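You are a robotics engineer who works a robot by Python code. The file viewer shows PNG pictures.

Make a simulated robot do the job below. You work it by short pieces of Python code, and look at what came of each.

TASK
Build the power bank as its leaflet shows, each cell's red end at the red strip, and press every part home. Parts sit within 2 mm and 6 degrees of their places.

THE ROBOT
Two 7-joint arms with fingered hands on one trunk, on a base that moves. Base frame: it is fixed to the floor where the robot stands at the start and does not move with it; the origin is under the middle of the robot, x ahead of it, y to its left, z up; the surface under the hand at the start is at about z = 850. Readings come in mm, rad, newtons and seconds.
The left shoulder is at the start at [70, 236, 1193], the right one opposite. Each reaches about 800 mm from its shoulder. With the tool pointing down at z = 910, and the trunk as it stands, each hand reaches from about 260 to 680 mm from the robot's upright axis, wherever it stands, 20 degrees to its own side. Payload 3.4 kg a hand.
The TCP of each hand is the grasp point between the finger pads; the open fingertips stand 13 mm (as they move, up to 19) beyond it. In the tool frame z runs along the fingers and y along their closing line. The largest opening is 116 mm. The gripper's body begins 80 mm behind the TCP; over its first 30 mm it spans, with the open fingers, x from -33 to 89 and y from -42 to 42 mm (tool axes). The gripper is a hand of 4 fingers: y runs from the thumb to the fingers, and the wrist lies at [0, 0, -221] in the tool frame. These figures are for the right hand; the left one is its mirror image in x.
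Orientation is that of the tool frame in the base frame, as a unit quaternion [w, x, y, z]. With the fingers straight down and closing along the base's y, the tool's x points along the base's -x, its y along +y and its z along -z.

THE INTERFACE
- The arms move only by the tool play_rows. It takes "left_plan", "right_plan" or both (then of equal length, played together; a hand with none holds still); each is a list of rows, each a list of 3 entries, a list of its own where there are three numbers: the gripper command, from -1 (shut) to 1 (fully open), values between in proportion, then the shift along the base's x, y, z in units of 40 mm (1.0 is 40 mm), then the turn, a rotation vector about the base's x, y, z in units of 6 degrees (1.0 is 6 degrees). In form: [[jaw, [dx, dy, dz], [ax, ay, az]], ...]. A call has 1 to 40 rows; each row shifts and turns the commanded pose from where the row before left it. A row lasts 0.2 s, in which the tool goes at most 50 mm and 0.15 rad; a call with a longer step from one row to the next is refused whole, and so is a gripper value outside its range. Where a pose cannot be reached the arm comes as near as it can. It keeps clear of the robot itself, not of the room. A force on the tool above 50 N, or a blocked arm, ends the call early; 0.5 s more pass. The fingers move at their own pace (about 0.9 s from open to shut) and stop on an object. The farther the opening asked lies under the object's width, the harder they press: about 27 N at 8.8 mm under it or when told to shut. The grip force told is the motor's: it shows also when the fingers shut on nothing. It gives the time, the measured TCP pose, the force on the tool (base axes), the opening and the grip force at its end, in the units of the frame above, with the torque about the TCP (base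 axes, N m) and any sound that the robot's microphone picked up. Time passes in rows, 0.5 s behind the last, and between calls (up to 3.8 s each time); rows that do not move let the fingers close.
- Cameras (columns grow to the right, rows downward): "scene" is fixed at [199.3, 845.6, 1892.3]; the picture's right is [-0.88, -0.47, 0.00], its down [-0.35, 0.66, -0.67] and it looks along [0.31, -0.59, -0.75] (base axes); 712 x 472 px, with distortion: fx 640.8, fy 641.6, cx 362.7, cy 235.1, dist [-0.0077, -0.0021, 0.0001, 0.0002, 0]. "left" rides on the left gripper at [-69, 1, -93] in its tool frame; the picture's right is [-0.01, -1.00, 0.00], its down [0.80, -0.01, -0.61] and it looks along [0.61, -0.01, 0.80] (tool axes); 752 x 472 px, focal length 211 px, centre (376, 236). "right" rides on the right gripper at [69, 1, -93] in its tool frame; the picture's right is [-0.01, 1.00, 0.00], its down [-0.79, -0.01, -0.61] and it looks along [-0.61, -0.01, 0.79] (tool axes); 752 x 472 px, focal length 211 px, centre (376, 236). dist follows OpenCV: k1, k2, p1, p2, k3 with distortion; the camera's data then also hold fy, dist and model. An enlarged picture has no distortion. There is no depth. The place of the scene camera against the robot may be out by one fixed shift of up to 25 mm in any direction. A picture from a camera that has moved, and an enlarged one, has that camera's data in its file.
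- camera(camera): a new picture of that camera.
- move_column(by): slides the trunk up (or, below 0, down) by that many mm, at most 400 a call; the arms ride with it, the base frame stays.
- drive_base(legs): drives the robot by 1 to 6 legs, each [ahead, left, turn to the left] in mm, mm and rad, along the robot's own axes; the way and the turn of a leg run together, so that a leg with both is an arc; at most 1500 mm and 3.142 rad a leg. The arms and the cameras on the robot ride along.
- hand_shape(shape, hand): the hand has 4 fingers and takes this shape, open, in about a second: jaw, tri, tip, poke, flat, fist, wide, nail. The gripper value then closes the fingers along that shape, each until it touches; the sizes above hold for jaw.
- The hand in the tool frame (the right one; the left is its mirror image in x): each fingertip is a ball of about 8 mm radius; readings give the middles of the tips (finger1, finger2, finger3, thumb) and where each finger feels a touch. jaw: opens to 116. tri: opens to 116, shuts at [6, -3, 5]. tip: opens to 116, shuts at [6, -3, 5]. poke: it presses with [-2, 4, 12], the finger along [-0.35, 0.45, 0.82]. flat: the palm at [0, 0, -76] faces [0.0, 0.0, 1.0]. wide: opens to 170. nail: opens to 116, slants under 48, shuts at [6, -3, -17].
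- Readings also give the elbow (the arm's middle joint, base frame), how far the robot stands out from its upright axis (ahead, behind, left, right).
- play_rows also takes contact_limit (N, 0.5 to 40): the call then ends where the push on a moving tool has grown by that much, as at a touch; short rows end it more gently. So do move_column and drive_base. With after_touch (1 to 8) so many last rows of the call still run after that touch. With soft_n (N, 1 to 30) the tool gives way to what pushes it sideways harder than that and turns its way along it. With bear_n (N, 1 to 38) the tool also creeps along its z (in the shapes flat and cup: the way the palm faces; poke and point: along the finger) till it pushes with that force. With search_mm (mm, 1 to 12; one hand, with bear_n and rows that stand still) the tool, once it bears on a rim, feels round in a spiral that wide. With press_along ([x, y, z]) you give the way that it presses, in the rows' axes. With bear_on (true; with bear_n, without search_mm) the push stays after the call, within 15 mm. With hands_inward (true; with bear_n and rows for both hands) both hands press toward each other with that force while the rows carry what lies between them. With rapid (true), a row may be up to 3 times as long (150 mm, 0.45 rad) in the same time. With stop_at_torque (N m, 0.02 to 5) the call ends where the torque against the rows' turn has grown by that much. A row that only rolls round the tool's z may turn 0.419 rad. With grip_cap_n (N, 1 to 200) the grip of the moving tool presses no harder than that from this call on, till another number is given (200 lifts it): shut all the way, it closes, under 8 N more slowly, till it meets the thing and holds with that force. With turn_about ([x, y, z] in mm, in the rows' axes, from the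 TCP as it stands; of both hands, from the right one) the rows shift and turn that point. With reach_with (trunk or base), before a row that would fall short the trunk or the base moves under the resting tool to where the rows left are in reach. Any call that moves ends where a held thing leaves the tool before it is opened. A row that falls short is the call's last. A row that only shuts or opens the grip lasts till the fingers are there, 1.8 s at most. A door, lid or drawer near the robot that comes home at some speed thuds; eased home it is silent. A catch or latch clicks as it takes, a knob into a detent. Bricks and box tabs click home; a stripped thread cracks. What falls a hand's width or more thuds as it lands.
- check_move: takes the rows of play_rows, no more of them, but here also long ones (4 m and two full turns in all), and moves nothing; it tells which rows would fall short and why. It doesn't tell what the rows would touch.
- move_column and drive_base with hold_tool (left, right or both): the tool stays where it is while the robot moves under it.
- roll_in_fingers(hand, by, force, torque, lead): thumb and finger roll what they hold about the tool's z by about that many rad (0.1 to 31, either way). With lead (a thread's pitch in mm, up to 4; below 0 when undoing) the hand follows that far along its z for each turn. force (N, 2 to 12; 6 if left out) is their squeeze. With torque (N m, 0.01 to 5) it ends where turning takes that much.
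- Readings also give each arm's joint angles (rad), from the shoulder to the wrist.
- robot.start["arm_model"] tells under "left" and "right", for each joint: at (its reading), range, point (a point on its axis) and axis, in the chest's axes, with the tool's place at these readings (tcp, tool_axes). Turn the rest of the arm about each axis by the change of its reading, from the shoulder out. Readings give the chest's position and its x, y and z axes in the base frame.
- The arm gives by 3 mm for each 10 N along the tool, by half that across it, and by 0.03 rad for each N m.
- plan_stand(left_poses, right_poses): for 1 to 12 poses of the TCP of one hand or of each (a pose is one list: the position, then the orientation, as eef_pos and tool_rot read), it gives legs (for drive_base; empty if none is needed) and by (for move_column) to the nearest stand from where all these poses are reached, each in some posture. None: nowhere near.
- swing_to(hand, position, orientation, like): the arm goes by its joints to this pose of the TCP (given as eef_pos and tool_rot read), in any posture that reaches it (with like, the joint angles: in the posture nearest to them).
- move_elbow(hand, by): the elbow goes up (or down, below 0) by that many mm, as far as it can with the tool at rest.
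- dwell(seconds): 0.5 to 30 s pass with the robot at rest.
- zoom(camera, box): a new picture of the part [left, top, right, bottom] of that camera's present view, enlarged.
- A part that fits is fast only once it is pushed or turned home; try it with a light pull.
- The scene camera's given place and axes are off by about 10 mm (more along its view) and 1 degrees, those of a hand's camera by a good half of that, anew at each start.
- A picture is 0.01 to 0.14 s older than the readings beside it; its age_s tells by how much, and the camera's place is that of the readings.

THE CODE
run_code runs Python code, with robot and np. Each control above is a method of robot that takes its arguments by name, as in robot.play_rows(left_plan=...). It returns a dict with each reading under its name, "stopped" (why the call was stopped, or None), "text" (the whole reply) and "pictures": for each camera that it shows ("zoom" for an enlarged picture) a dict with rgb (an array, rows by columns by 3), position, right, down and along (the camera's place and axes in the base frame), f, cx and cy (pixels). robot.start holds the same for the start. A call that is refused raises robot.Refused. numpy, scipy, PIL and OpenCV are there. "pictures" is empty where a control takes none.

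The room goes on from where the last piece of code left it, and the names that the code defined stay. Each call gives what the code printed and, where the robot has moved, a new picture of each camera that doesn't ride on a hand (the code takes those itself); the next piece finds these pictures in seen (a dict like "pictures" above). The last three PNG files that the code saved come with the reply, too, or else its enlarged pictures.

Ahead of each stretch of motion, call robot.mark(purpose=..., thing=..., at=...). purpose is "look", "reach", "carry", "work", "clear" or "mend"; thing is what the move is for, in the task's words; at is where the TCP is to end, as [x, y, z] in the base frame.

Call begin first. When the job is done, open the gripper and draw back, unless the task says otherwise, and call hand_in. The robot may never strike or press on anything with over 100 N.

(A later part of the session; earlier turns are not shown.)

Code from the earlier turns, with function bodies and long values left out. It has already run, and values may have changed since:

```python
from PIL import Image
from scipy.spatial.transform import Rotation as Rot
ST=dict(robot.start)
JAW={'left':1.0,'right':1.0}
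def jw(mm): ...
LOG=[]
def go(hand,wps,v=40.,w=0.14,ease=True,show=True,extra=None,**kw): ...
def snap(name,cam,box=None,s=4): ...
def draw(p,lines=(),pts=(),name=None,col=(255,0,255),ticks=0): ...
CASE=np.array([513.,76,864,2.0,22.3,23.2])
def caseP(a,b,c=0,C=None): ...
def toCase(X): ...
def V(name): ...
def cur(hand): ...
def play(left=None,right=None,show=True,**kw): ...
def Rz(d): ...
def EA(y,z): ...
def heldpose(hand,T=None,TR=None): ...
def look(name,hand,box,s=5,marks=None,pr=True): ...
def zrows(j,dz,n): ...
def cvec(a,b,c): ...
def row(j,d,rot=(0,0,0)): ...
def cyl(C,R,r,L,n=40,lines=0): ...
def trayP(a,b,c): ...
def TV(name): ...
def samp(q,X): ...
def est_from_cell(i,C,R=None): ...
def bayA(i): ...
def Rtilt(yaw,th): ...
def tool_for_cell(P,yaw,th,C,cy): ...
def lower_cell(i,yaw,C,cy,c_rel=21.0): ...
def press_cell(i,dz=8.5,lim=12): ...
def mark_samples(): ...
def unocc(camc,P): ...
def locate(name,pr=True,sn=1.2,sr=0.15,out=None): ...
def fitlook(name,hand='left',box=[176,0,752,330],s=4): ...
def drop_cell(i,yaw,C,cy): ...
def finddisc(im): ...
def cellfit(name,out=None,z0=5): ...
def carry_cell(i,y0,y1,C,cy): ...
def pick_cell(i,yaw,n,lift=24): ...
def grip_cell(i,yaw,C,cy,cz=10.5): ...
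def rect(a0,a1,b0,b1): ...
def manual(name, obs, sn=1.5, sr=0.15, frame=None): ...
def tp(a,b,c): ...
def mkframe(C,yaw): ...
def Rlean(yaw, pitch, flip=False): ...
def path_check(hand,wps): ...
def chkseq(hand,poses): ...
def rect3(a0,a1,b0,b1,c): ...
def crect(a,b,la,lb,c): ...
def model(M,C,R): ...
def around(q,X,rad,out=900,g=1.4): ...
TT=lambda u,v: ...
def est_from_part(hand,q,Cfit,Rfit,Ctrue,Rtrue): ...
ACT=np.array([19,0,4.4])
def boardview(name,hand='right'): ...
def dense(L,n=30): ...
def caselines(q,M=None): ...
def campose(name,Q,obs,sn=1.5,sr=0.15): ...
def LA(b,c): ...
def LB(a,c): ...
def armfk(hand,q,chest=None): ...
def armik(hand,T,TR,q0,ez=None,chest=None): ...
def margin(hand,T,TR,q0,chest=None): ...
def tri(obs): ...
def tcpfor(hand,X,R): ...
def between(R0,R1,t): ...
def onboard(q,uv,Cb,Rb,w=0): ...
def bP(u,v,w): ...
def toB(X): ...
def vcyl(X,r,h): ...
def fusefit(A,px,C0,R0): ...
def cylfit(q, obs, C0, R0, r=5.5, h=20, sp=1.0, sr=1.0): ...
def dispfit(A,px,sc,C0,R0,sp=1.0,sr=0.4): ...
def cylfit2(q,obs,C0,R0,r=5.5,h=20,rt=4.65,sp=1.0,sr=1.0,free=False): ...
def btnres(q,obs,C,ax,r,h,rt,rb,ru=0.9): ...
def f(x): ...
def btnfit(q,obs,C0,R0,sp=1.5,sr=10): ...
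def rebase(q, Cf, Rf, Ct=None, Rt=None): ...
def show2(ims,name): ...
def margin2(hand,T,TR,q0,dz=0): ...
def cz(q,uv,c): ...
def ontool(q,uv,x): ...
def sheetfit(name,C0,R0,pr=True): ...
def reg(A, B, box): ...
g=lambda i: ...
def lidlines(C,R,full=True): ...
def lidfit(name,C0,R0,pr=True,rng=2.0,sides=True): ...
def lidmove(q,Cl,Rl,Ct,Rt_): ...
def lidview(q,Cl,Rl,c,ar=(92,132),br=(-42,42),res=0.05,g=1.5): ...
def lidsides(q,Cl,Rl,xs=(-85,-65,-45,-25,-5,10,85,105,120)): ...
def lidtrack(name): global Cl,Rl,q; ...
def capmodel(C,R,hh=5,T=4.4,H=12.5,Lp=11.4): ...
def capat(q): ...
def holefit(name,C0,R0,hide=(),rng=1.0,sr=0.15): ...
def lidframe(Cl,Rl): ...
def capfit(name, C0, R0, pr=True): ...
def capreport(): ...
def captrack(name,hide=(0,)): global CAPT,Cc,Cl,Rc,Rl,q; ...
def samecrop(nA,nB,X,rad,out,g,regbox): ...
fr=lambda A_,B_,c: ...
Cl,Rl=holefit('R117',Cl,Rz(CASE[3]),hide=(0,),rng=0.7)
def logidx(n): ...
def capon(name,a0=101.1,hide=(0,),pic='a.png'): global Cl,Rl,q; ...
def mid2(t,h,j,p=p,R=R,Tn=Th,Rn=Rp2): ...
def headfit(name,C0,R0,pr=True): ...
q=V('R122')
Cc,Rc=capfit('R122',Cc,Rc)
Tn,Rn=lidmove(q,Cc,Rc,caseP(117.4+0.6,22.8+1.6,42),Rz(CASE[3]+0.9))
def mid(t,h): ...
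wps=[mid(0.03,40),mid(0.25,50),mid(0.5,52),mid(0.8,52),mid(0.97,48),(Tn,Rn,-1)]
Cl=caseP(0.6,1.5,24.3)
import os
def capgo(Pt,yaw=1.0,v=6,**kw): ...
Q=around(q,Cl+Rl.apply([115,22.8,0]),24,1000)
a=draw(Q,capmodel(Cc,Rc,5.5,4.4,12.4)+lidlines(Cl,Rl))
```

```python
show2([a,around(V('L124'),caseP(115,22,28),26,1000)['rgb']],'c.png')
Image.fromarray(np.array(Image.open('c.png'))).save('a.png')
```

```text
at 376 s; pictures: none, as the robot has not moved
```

View /workdir/runs/start0/c.png

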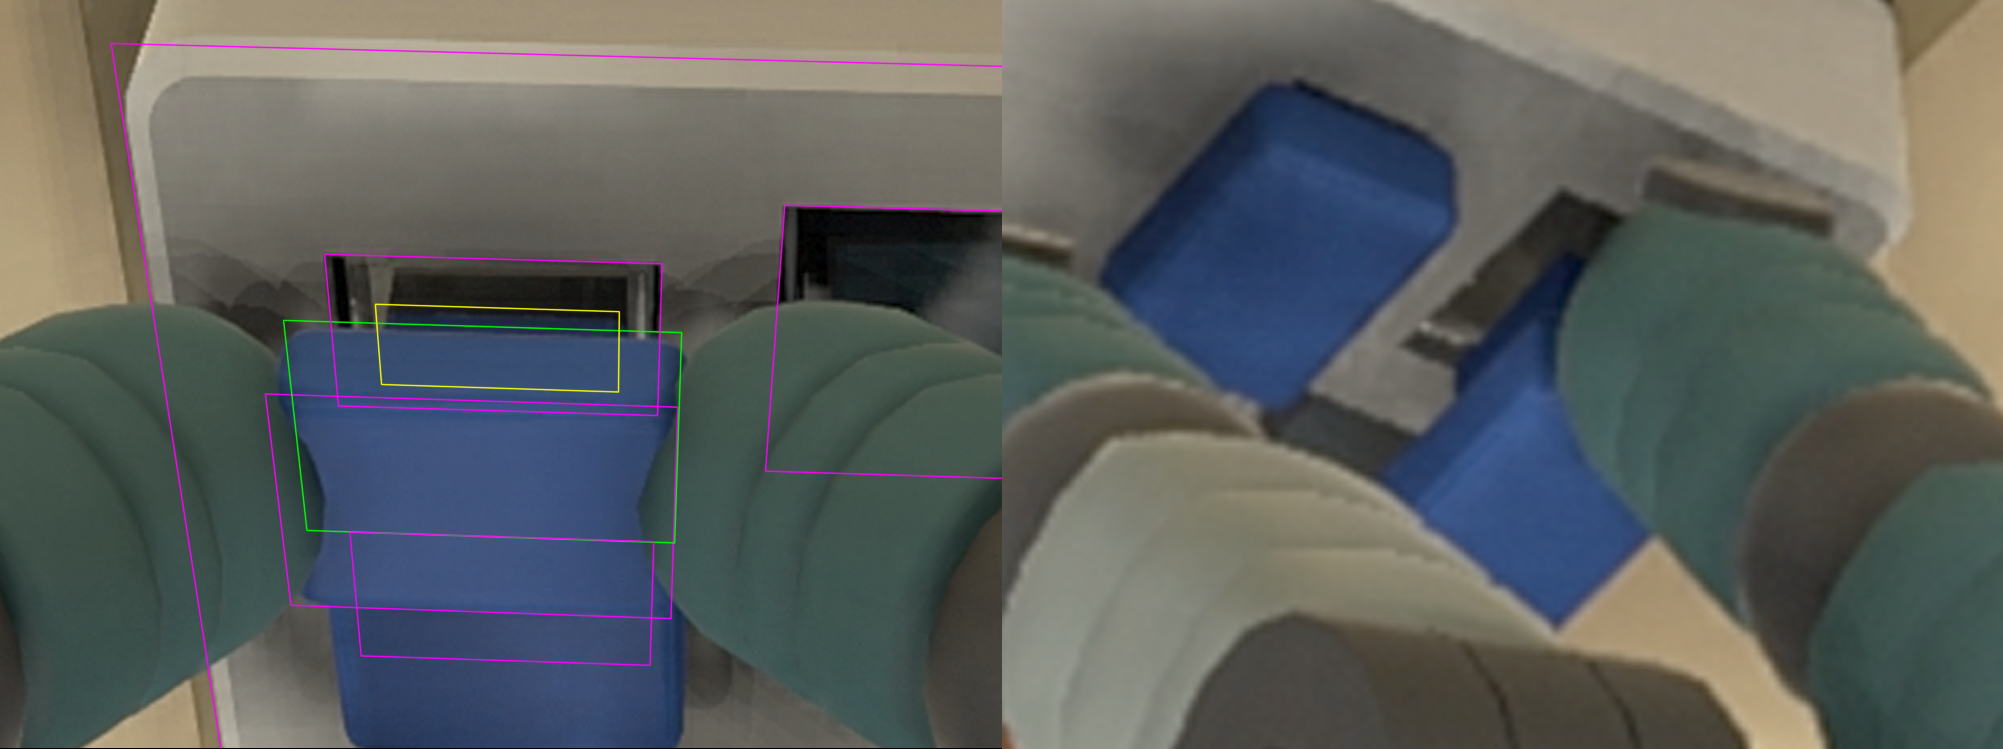

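```python
q122=V('R122'); C122,R122=capfit('R122',caseP(226.74,-103.59,28.12),Rz(CASE[3]+89.79)*Rot.from_euler('x',-2.25,degrees=True),pr=False)
CT122=(q122['TR'].inv().apply(C122-q122['T']), q122['TR'].inv()*R122)
C_,R_=q['T']+q['TR'].apply(CT122[0]), q['TR']*CT122[1]
print('rigid: plug',Rl.inv().apply(C_+R_.apply([0,0,-12.4])-Cl),'top',Rl.inv().apply(C_-Cl),(Rl.inv()*R_).as_euler('ZYX',degrees=True))
capfit('R124',C_,R_); 
print(q['TR'].inv().apply(Cc-q['T'])-CT122[0])
Q=around(q,Cl+Rl.apply([117,22.8,3]),14,1000,g=1.6) if True else None
ims=[draw(Q,capmodel(C_,R_,5.5,4.4,12.4)+lidlines(Cl,Rl)),Q['rgb']]
show2(ims,'c.png')
```

```text
rigid: plug [116.94649532  22.47163559   0.99206362] top [117.0578178   22.43607423  13.39151291] [0.4124453  0.5131926  0.16801453]
pos(case) [117.33  23.3   38.28] ypr(case) [ 0.37  0.25 -0.7 ] sd [0.27 0.08 0.4  1.63 0.75 1.14]
 res [ 0.01 -0.1   0.31 -0.08  0.01  0.04 -0.02  0.03 -0.05  0.19  0.1  -0.02
 -0.07 -0.1  -0.11]
[-0.05758862 -0.48482138  0.52101319]
at 376 s; pictures: none, as the robot has not moved
```

View /workdir/runs/start0/c.png

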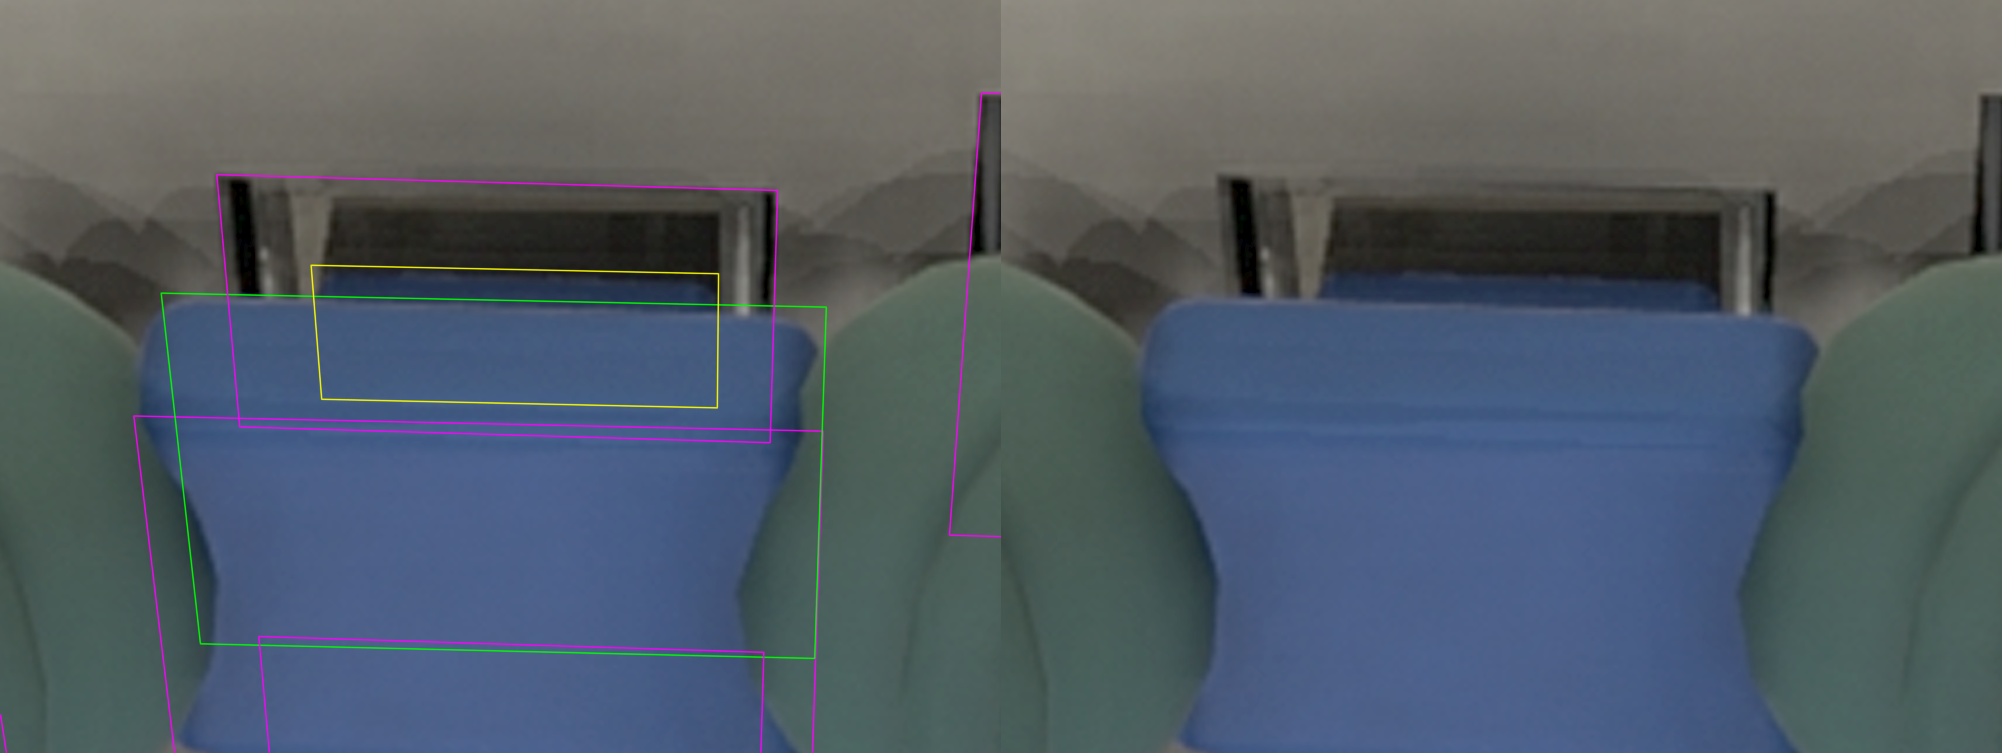

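```python
p,R=cur('right')
robot.mark(purpose='carry',thing='second cap',at=[float(x) for x in p+cvec(0.55,0,-3.5)])
rows=[row(-1,cvec(0.55,0,-0.2),[0,0,0])]+zrows(-1,-3.3,4)
r=play(right=rows,contact_limit=2)
snap('R125','right'); snap('L125','left')
P=captrack('R125',hide=(0,1)); print(toCase(Cl))
Q=around(q,Cl+Rl.apply([117,22.8,3]),20,1000,g=1.4)
show2([draw(Q,capmodel(Cc,Rc,5.5,4.4,12.4)+lidlines(Cl,Rl)),around(V('L125'),caseP(115,22,28),26,1000)['rgb']],'c.png')
```

```text
t=377.6 stopped=None
  left pos [527.4, 246.4, 985.5] ypr [ 1.2497e+02 -6.0000e-02 -3.6000e-01] F [1.3, 0.8, 0.3] M [0.01, 0.02, -0.03] open 115.8 grip 0.0 elbow [373.4, 484.3, 1102.7]
  right pos [609.8, 103.4, 904.2] ypr [-176.97  -12.     -2.51] F [-0.3, -0.8, -0.9] M [0.0, 0.02, 0.03] open 16.4 grip 7.5 elbow [501.4, -167.9, 1093.0]
  * right_touch : [[19.5, 7.4, 3.9], None, None, [18.5, -10.4, 4.6]]
  * right joints allow a turn about the tool's z of : [3.491, -2.443]
  est right [612.  104.1 903.5] case [100.6  21.2  42. ] reading in case [98.4 20.6 42.7]
pos(case) [110.95   1.04  25.43] ypr(case) [ 0.06 -0.02  0.09] sd [0.5  0.34 0.82 0.15 0.15 0.14]
 res [ 2.39  2.39 -0.89 -0.02 -0.01 -0.   -0.04 -0.16 -0.16 -0.16 -0.16  0.1
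  0.05  0.05  0.05  0.22 -0.05 -0.    0.   -0.04]
pos(case) [109.97   0.41  23.77] ypr(case) [ 0.03 -0.01  0.02] sd [0.25 0.15 0.39 0.14 0.15 0.13]
 res [ 0.01  0.07  0.03  0.02 -0.09 -0.04  0.03 -0.   -0.03 -0.02 -0.02 -0.
 -0.06  0.02  0.02  0.03 -0.02  0.08 -0.01  0.04 -0.05 -0.    0.03 -0.04]
plug bottom in lid frame [116.65  23.03  -2.02] top [117.15  23.21  10.37] ypr [ 0.56  2.34 -0.8 ]
[ 0.96663001  0.36024271 23.75046582]
at 378 s; pictures: scene
```

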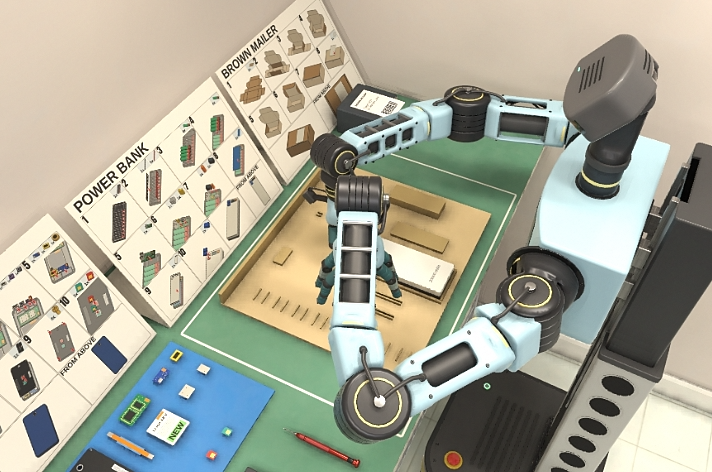

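View /workdir/runs/start0/c.png

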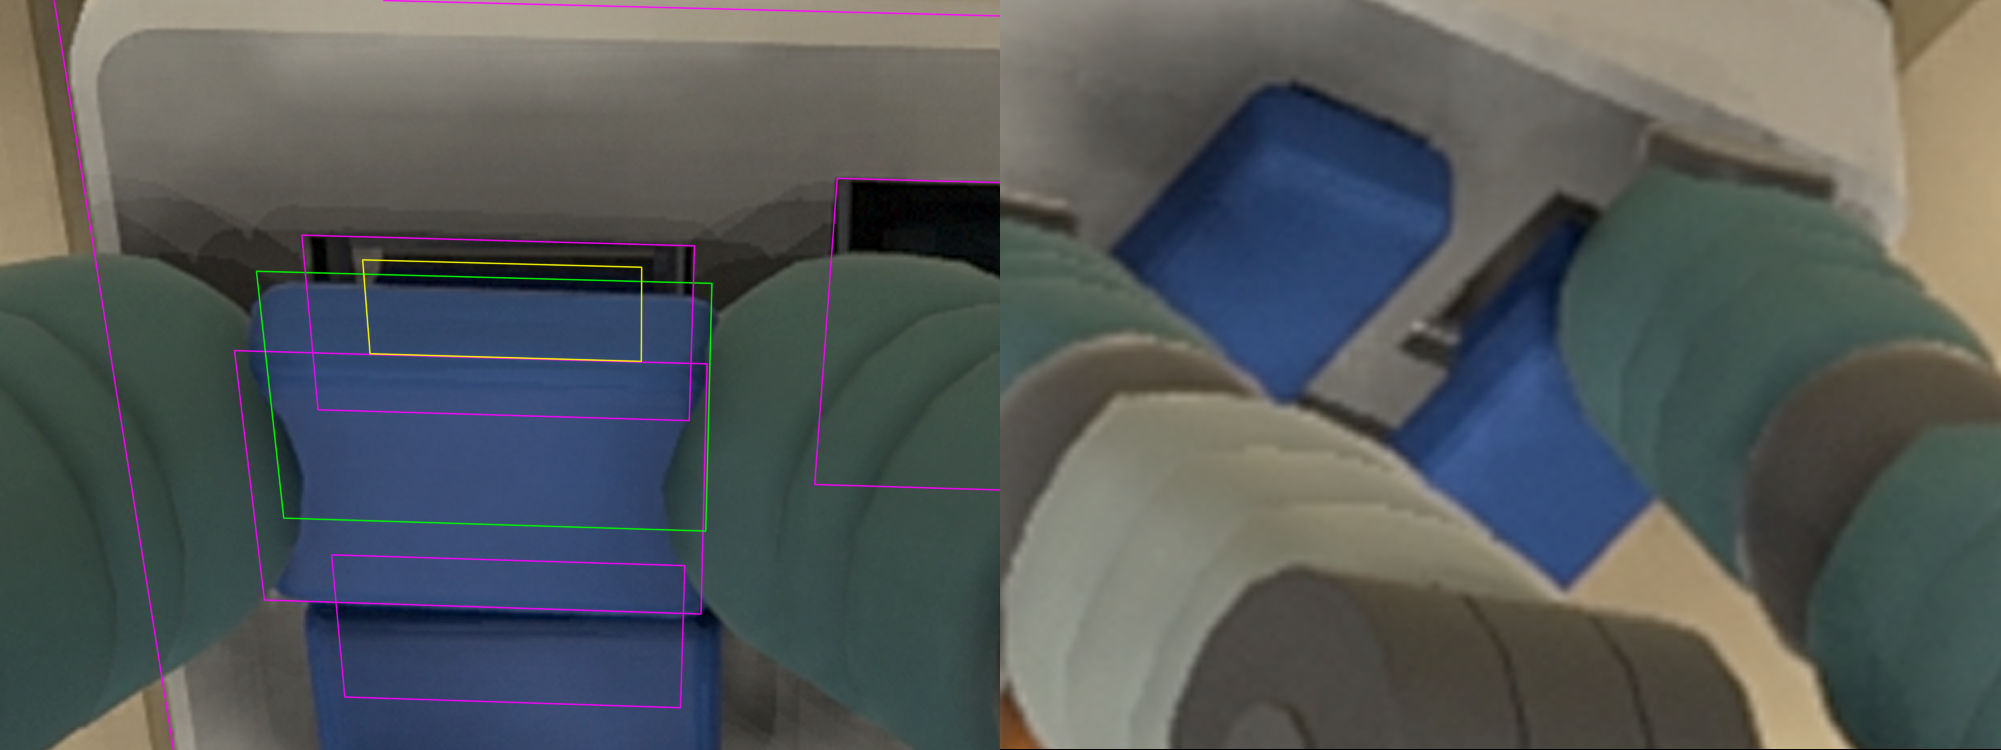

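```python
print(ST['time'],cur('right')[0],JAW)
C_,R_=q['T']+q['TR'].apply(CT122[0]), q['TR']*CT122[1]
print('rigid: plug',Rl.inv().apply(C_+R_.apply([0,0,-12.4])-Cl),'top',Rl.inv().apply(C_-Cl),(Rl.inv()*R_).as_euler('ZYX',degrees=True))
print('ACT',Rl.inv().apply(q['T']+q['TR'].apply(ACT)-Cl))
Q=around(q,Cl+Rl.apply([119,22.8,1]),12,1000,g=2.0)
show2([draw(Q,capmodel(C_,R_,5.5,4.4,12.4)+lidlines(Cl,Rl)),Q['rgb']],'d.png')
```

```text
377.6 [611.99154155 104.08809984 903.51231261] {'left': 1.0, 'right': -1.0}
rigid: plug [117.1898429   22.57701571  -1.23296845] top [117.27544721  22.56099256  11.1667257 ] [0.40083581 0.3950215  0.07680241]
ACT [118.10913468  20.91179103   9.51318015]
at 378 s; pictures: none, as the robot has not moved
```

View /workdir/runs/start0/d.png

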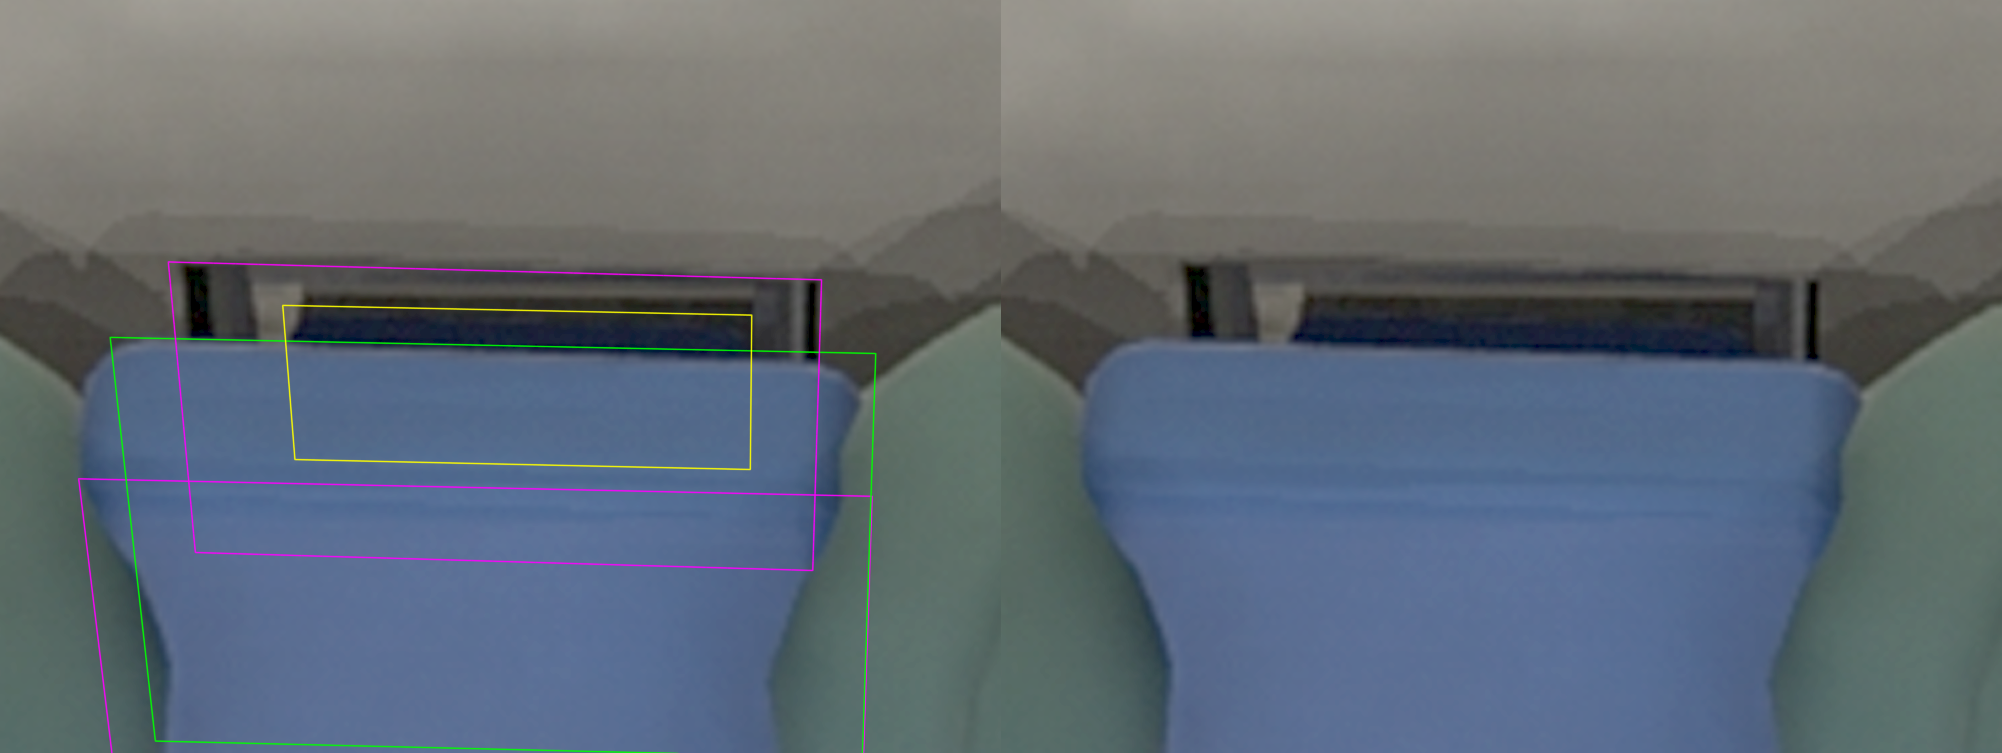

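```python
p,R=cur('right')
robot.mark(purpose='carry',thing='second cap',at=[float(x) for x in p+cvec(0,0,-3)])
r=play(right=zrows(-1,-3.0,5),contact_limit=2)
snap('R126','right'); snap('L126','left')
P=captrack('R126',hide=(0,1)); print(toCase(Cl))
C_,R_=q['T']+q['TR'].apply(CT122[0]), q['TR']*CT122[1]
print('rigid: plug',Rl.inv().apply(C_+R_.apply([0,0,-12.4])-Cl),'top',Rl.inv().apply(C_-Cl),(Rl.inv()*R_).as_euler('ZYX',degrees=True))
print('ACT',Rl.inv().apply(q['T']+q['TR'].apply(ACT)-Cl))
Q=around(q,Cl+Rl.apply([117,22.8,3]),22,1000,g=1.4)
show2([draw(Q,capmodel(Cc,Rc,5.5,4.4,12.4)+lidlines(Cl,Rl)),around(V('L126'),caseP(115,22,28),26,1000)['rgb']],'c.png')
```

```text
t=379.0 stopped=stopped in row 4 (right hand): the force on the tool changed by as much as was asked; the commanded pose now lies on the row's line, as far along as the tool got
  left pos [527.4, 246.5, 985.4] ypr [ 1.2497e+02 -6.0000e-02 -3.6000e-01] F [-0.7, 0.3, -0.7] M [-0.02, 0.04, 0.0] open 115.8 grip 0.1 elbow [373.4, 484.3, 1102.7]
  right pos [611.9, 103.3, 901.9] ypr [-176.97  -12.     -2.51] F [-0.4, 1.1, -1.0] M [0.02, 0.02, 0.02] open 15.4 grip 8.3 elbow [501.4, -167.9, 1093.0]
  * right_touch : [[19.2, 6.6, 3.7], None, None, [18.8, -12.7, 5.0]]
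  * right joints allow a turn about the tool's z of : [3.491, -2.443]
  * stopped in row 4 (right hand) : the force on the tool changed by as much as was asked; the commanded pose now lies on the row's line, as far along as the tool got
  est right [611.9 103.3 901.9] case [100.5  20.5  40.4] reading in case [100.5  20.5  40.4]
pos(case) [109.31   0.97  22.81] ypr(case) [0.   0.01 0.  ] sd [0.51 0.37 0.81 0.14 0.15 0.13]
 res [ 2.86  0.01  0.01  0.01  0.01 -0.02  0.03 -0.02 -0.02 -0.09 -0.09 -0.09
 -0.02 -0.   -0.   -0.   -0.  ]
pos(case) [109.81   1.33  23.52] ypr(case) [ 0.01 -0.    0.  ] sd [0.39 0.26 0.61 0.14 0.15 0.13]
 res [ 0.02 -0.01 -0.01 -0.   -0.02 -0.03  0.03  0.03  0.03 -0.03 -0.   -0.03
 -0.01  0.04 -0.01  0.02 -0.    0.04 -0.03  0.  ]
plug bottom in lid frame [116.99  23.55  -3.4 ] top [118.15  23.72   8.95] ypr [ 0.87  5.39 -0.68]
[ 0.80627903  1.30989495 23.51991772]
rigid: plug [118.23836424  22.90361643  -2.54677212] top [118.32830983  22.89826236   9.8529005 ] [0.43875063 0.41540712 0.02792096]
ACT [119.1625211   21.24820326   8.20047505]
at 379 s; pictures: scene, c.png
```

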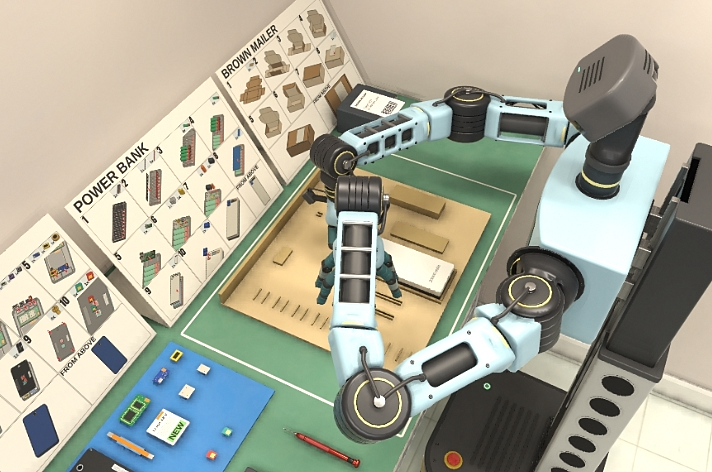

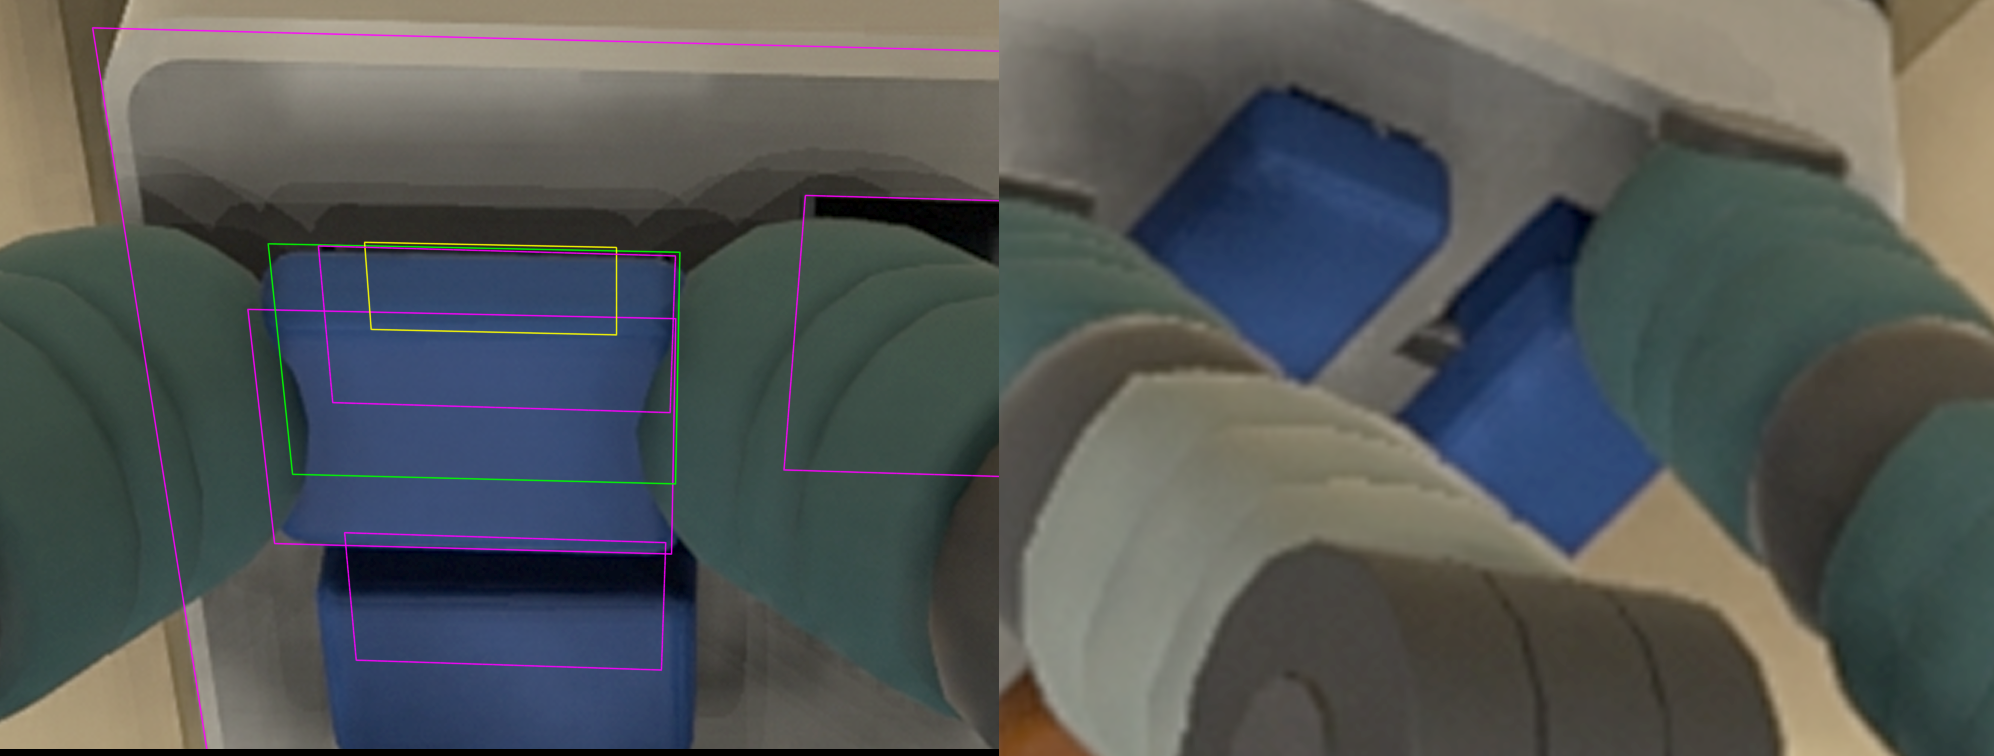

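View /workdir/runs/start0/c.png

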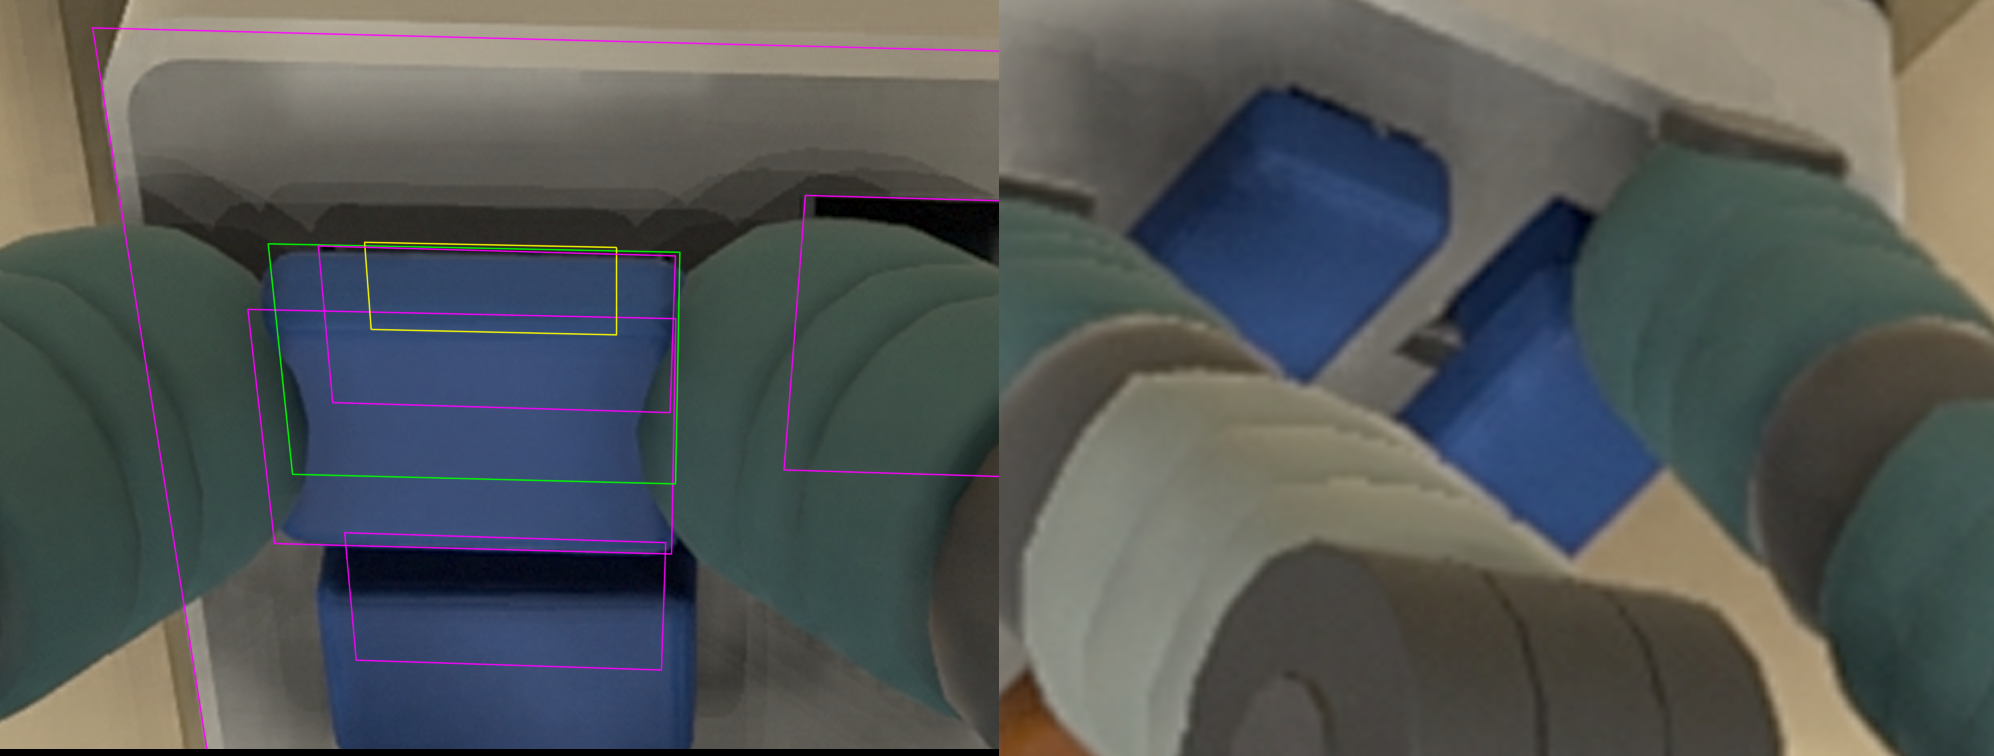

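```python
p,R=cur('right')
d=cvec(-0.6,-0.4,1.0)
robot.mark(purpose='carry',thing='second cap',at=[float(x) for x in p+d])
rows=[row(-1,d,[0,0,0])]+[row(jw(m),[0,0,0],[0,0,0]) for m in (13,17,21,25)]
r=play(right=rows)
snap('R127','right'); snap('L127','left')
q=V('R127')
Cl,Rl=holefit('R127',Cl,Rz(CASE[3]),hide=(0,1),rng=2.2); Cl,Rl=holefit('R127',Cl,Rz(CASE[3]),hide=(0,1),rng=0.7)
print('ACT',Rl.inv().apply(q['T']+q['TR'].apply(ACT)-Cl))
Q=around(q,Cl+Rl.apply([113,22.8,3]),26,1000,g=1.2)
ln=capmodel(Cl+Rl.apply([117.1,22.8,5.5]),Rl,5.5,4.4,12.4)[:2]+capmodel(Cl+Rl.apply([100.9,22.4,5.5]),Rl,5.5,4.4,12.4)[:2]
show2([draw(Q,ln+lidlines(Cl,Rl)),around(V('L127'),caseP(112,22,28),26,1000)['rgb']],'e.png')
```

```text
t=380.7 stopped=None
  left pos [527.4, 246.4, 985.5] ypr [ 1.2497e+02 -6.0000e-02 -3.6000e-01] F [-0.1, 0.4, 0.1] M [0.02, 0.01, -0.02] open 115.8 grip 0.1 elbow [373.4, 484.3, 1102.7]
  right pos [610.1, 104.8, 903.3] ypr [-176.97  -12.     -2.51] F [-0.3, 0.6, 0.5] M [-0.01, 0.01, 0.01] open 25.8 grip 0.1 elbow [501.2, -169.0, 1092.5]
  * left_mean force : [-0.13, -0.08, 0.09]
  * right_mean force : [-0.01, 0.06, 0.26]
  * right joints allow a turn about the tool's z of : [3.491, -2.443]
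  est right [611.3 102.9 902.9] case [99.9 20.1 41.4] reading in case [98.8 22.  41.8]
pos(case) [110.07   2.7   23.65] ypr(case) [0.03 0.   0.03] sd [0.17 0.09 0.27 0.15 0.15 0.13]
 res [ 2.98  0.01 -0.05  0.01 -0.04  0.02 -0.02 -0.02 -0.02 -0.03 -0.03 -0.08
 -0.03 -0.02 -0.02 -0.02  0.01  0.01  0.01  0.01]
pos(case) [110.08   2.73  23.66] ypr(case) [ 0.05 -0.01  0.04] sd [0.17 0.09 0.26 0.14 0.15 0.13]
 res [ 0.07  0.04  0.04 -0.02 -0.   -0.03 -0.01  0.02 -0.02 -0.03 -0.06  0.02
  0.   -0.06 -0.02  0.    0.02 -0.03  0.09 -0.    0.03 -0.03  0.01]
ACT [117.47174496  20.82892015   9.24389434]
at 381 s; pictures: scene, e.png
```

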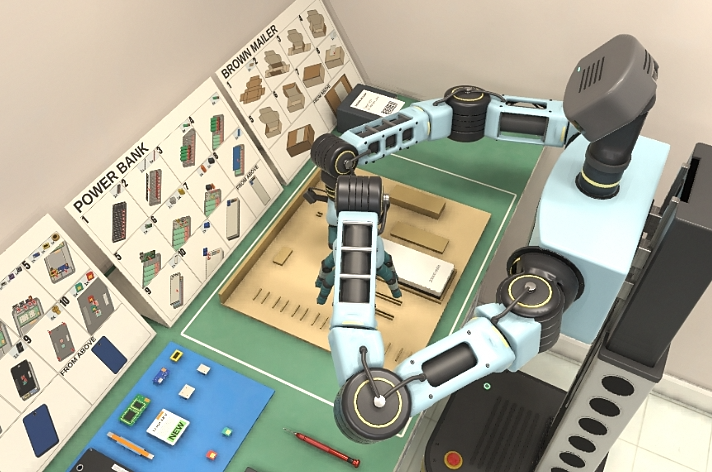

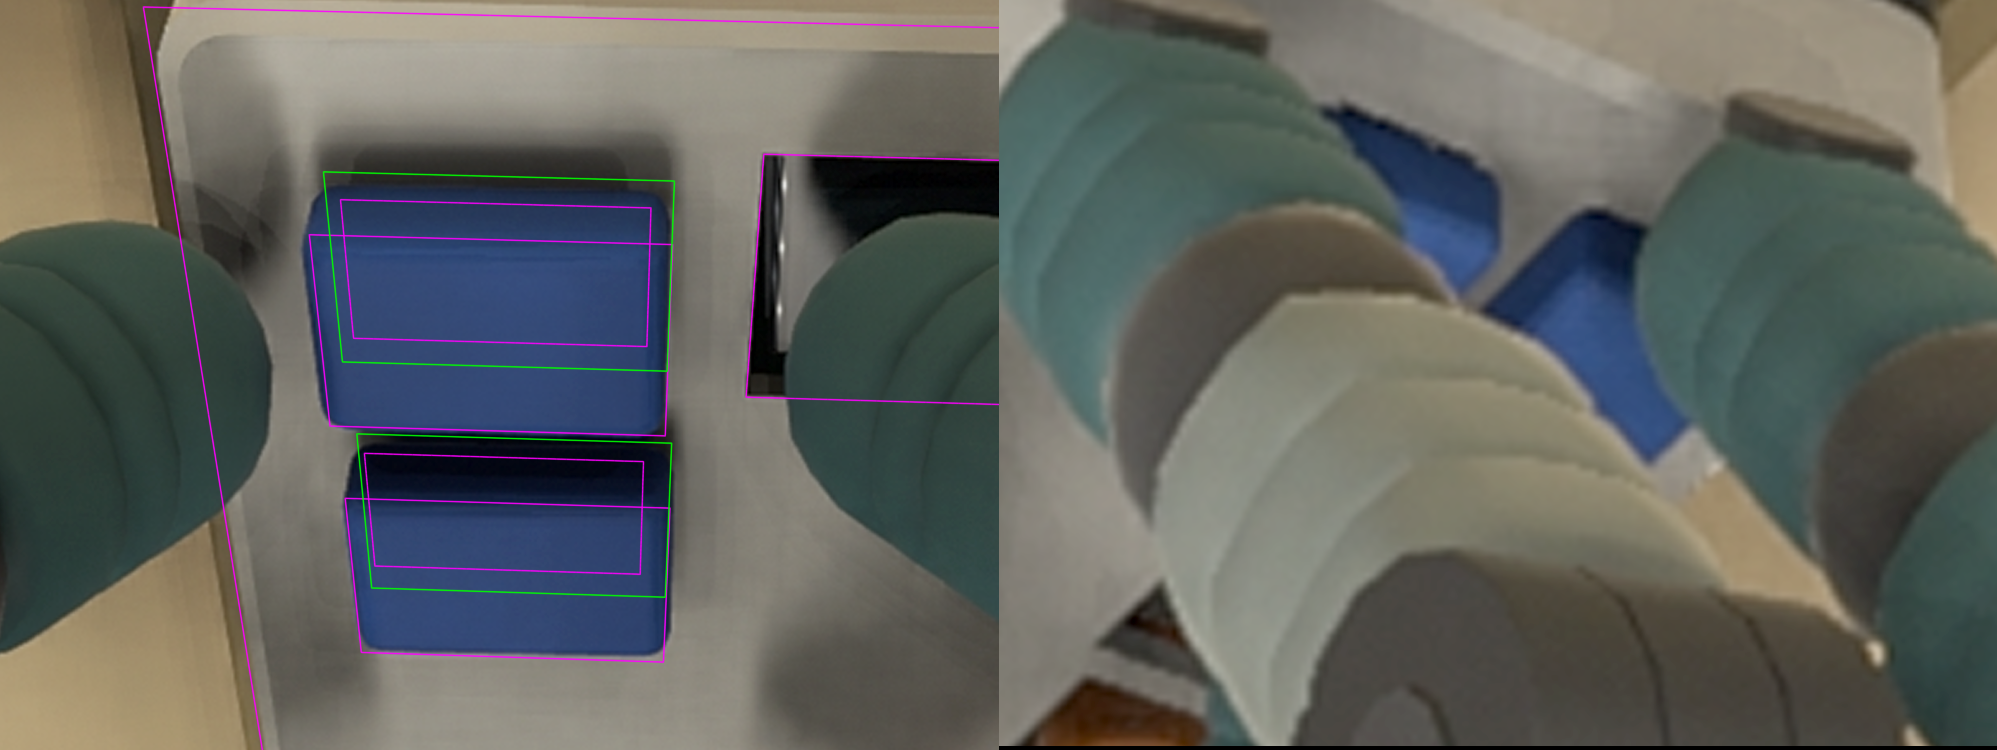

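```python
import re
print(len(LOG)); 
print(LOG[-1][2][:2500])
```

```text
199
time: 380.7
left_eef_pos: [527.4, 246.4, 985.5]
left_tool_rot: [-0.003, 0.887, -0.462, 0.001]
left_contact_force: [-0.1, 0.4, 0.1]
left_mean force: [-0.13, -0.08, 0.09]
left_moment: [0.02, 0.01, -0.02]
left_opening: 115.8
left_grip_force: 0.1
left_shape: jaw
left_fingertips: [[-18.7, 66.2, 5.5], [18.6, 65.8, 4.8], [19.1, -66.2, 4.3], [-18.1, -66.2, 4.2]]
left_joint angles: [1.419, 1.15, -1.047, 2.246, -1.384, 1.908, 1.724]
left_elbow: [373.4, 484.3, 1102.7]
right_eef_pos: [610.1, 104.8, 903.3]
right_tool_rot: [-0.019, 0.994, 0.024, -0.105]
right_contact_force: [-0.3, 0.6, 0.5]
right_mean force: [-0.01, 0.06, 0.26]
right_moment: [-0.01, 0.01, 0.01]
right_opening: 25.8
right_grip_force: 0.1
right_shape: jaw
right_fingertips: [[18.9, 19.5, 4.0], [-19.4, 18.3, 4.2], [-19.1, -20.0, 3.8], [18.8, -20.5, 4.4]]
right_joint angles: [1.489, -0.103, -1.405, 1.063, -1.522, 1.733, -0.447]
right_elbow: [501.2, -169.0, 1092.5]
right joints allow a turn about the tool's z of: [3.491, -2.443]
trunk travel left (down, up): [-616.0, 324.0]
robot x, y, heading: [167.7, 13.3, -0.003]
stands out: [564.0, 263.0, 547.0, 292.0]
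chest position: [168.3, 14.5, 1109.2]
chest axes: [[1.0, -0.0046, -0.0028], [0.0046, 1.0, -0.0015], [0.0028, 0.0014, 1.0]]
stops so far: 1
at 381 s; pictures: none, as the robot has not moved
```

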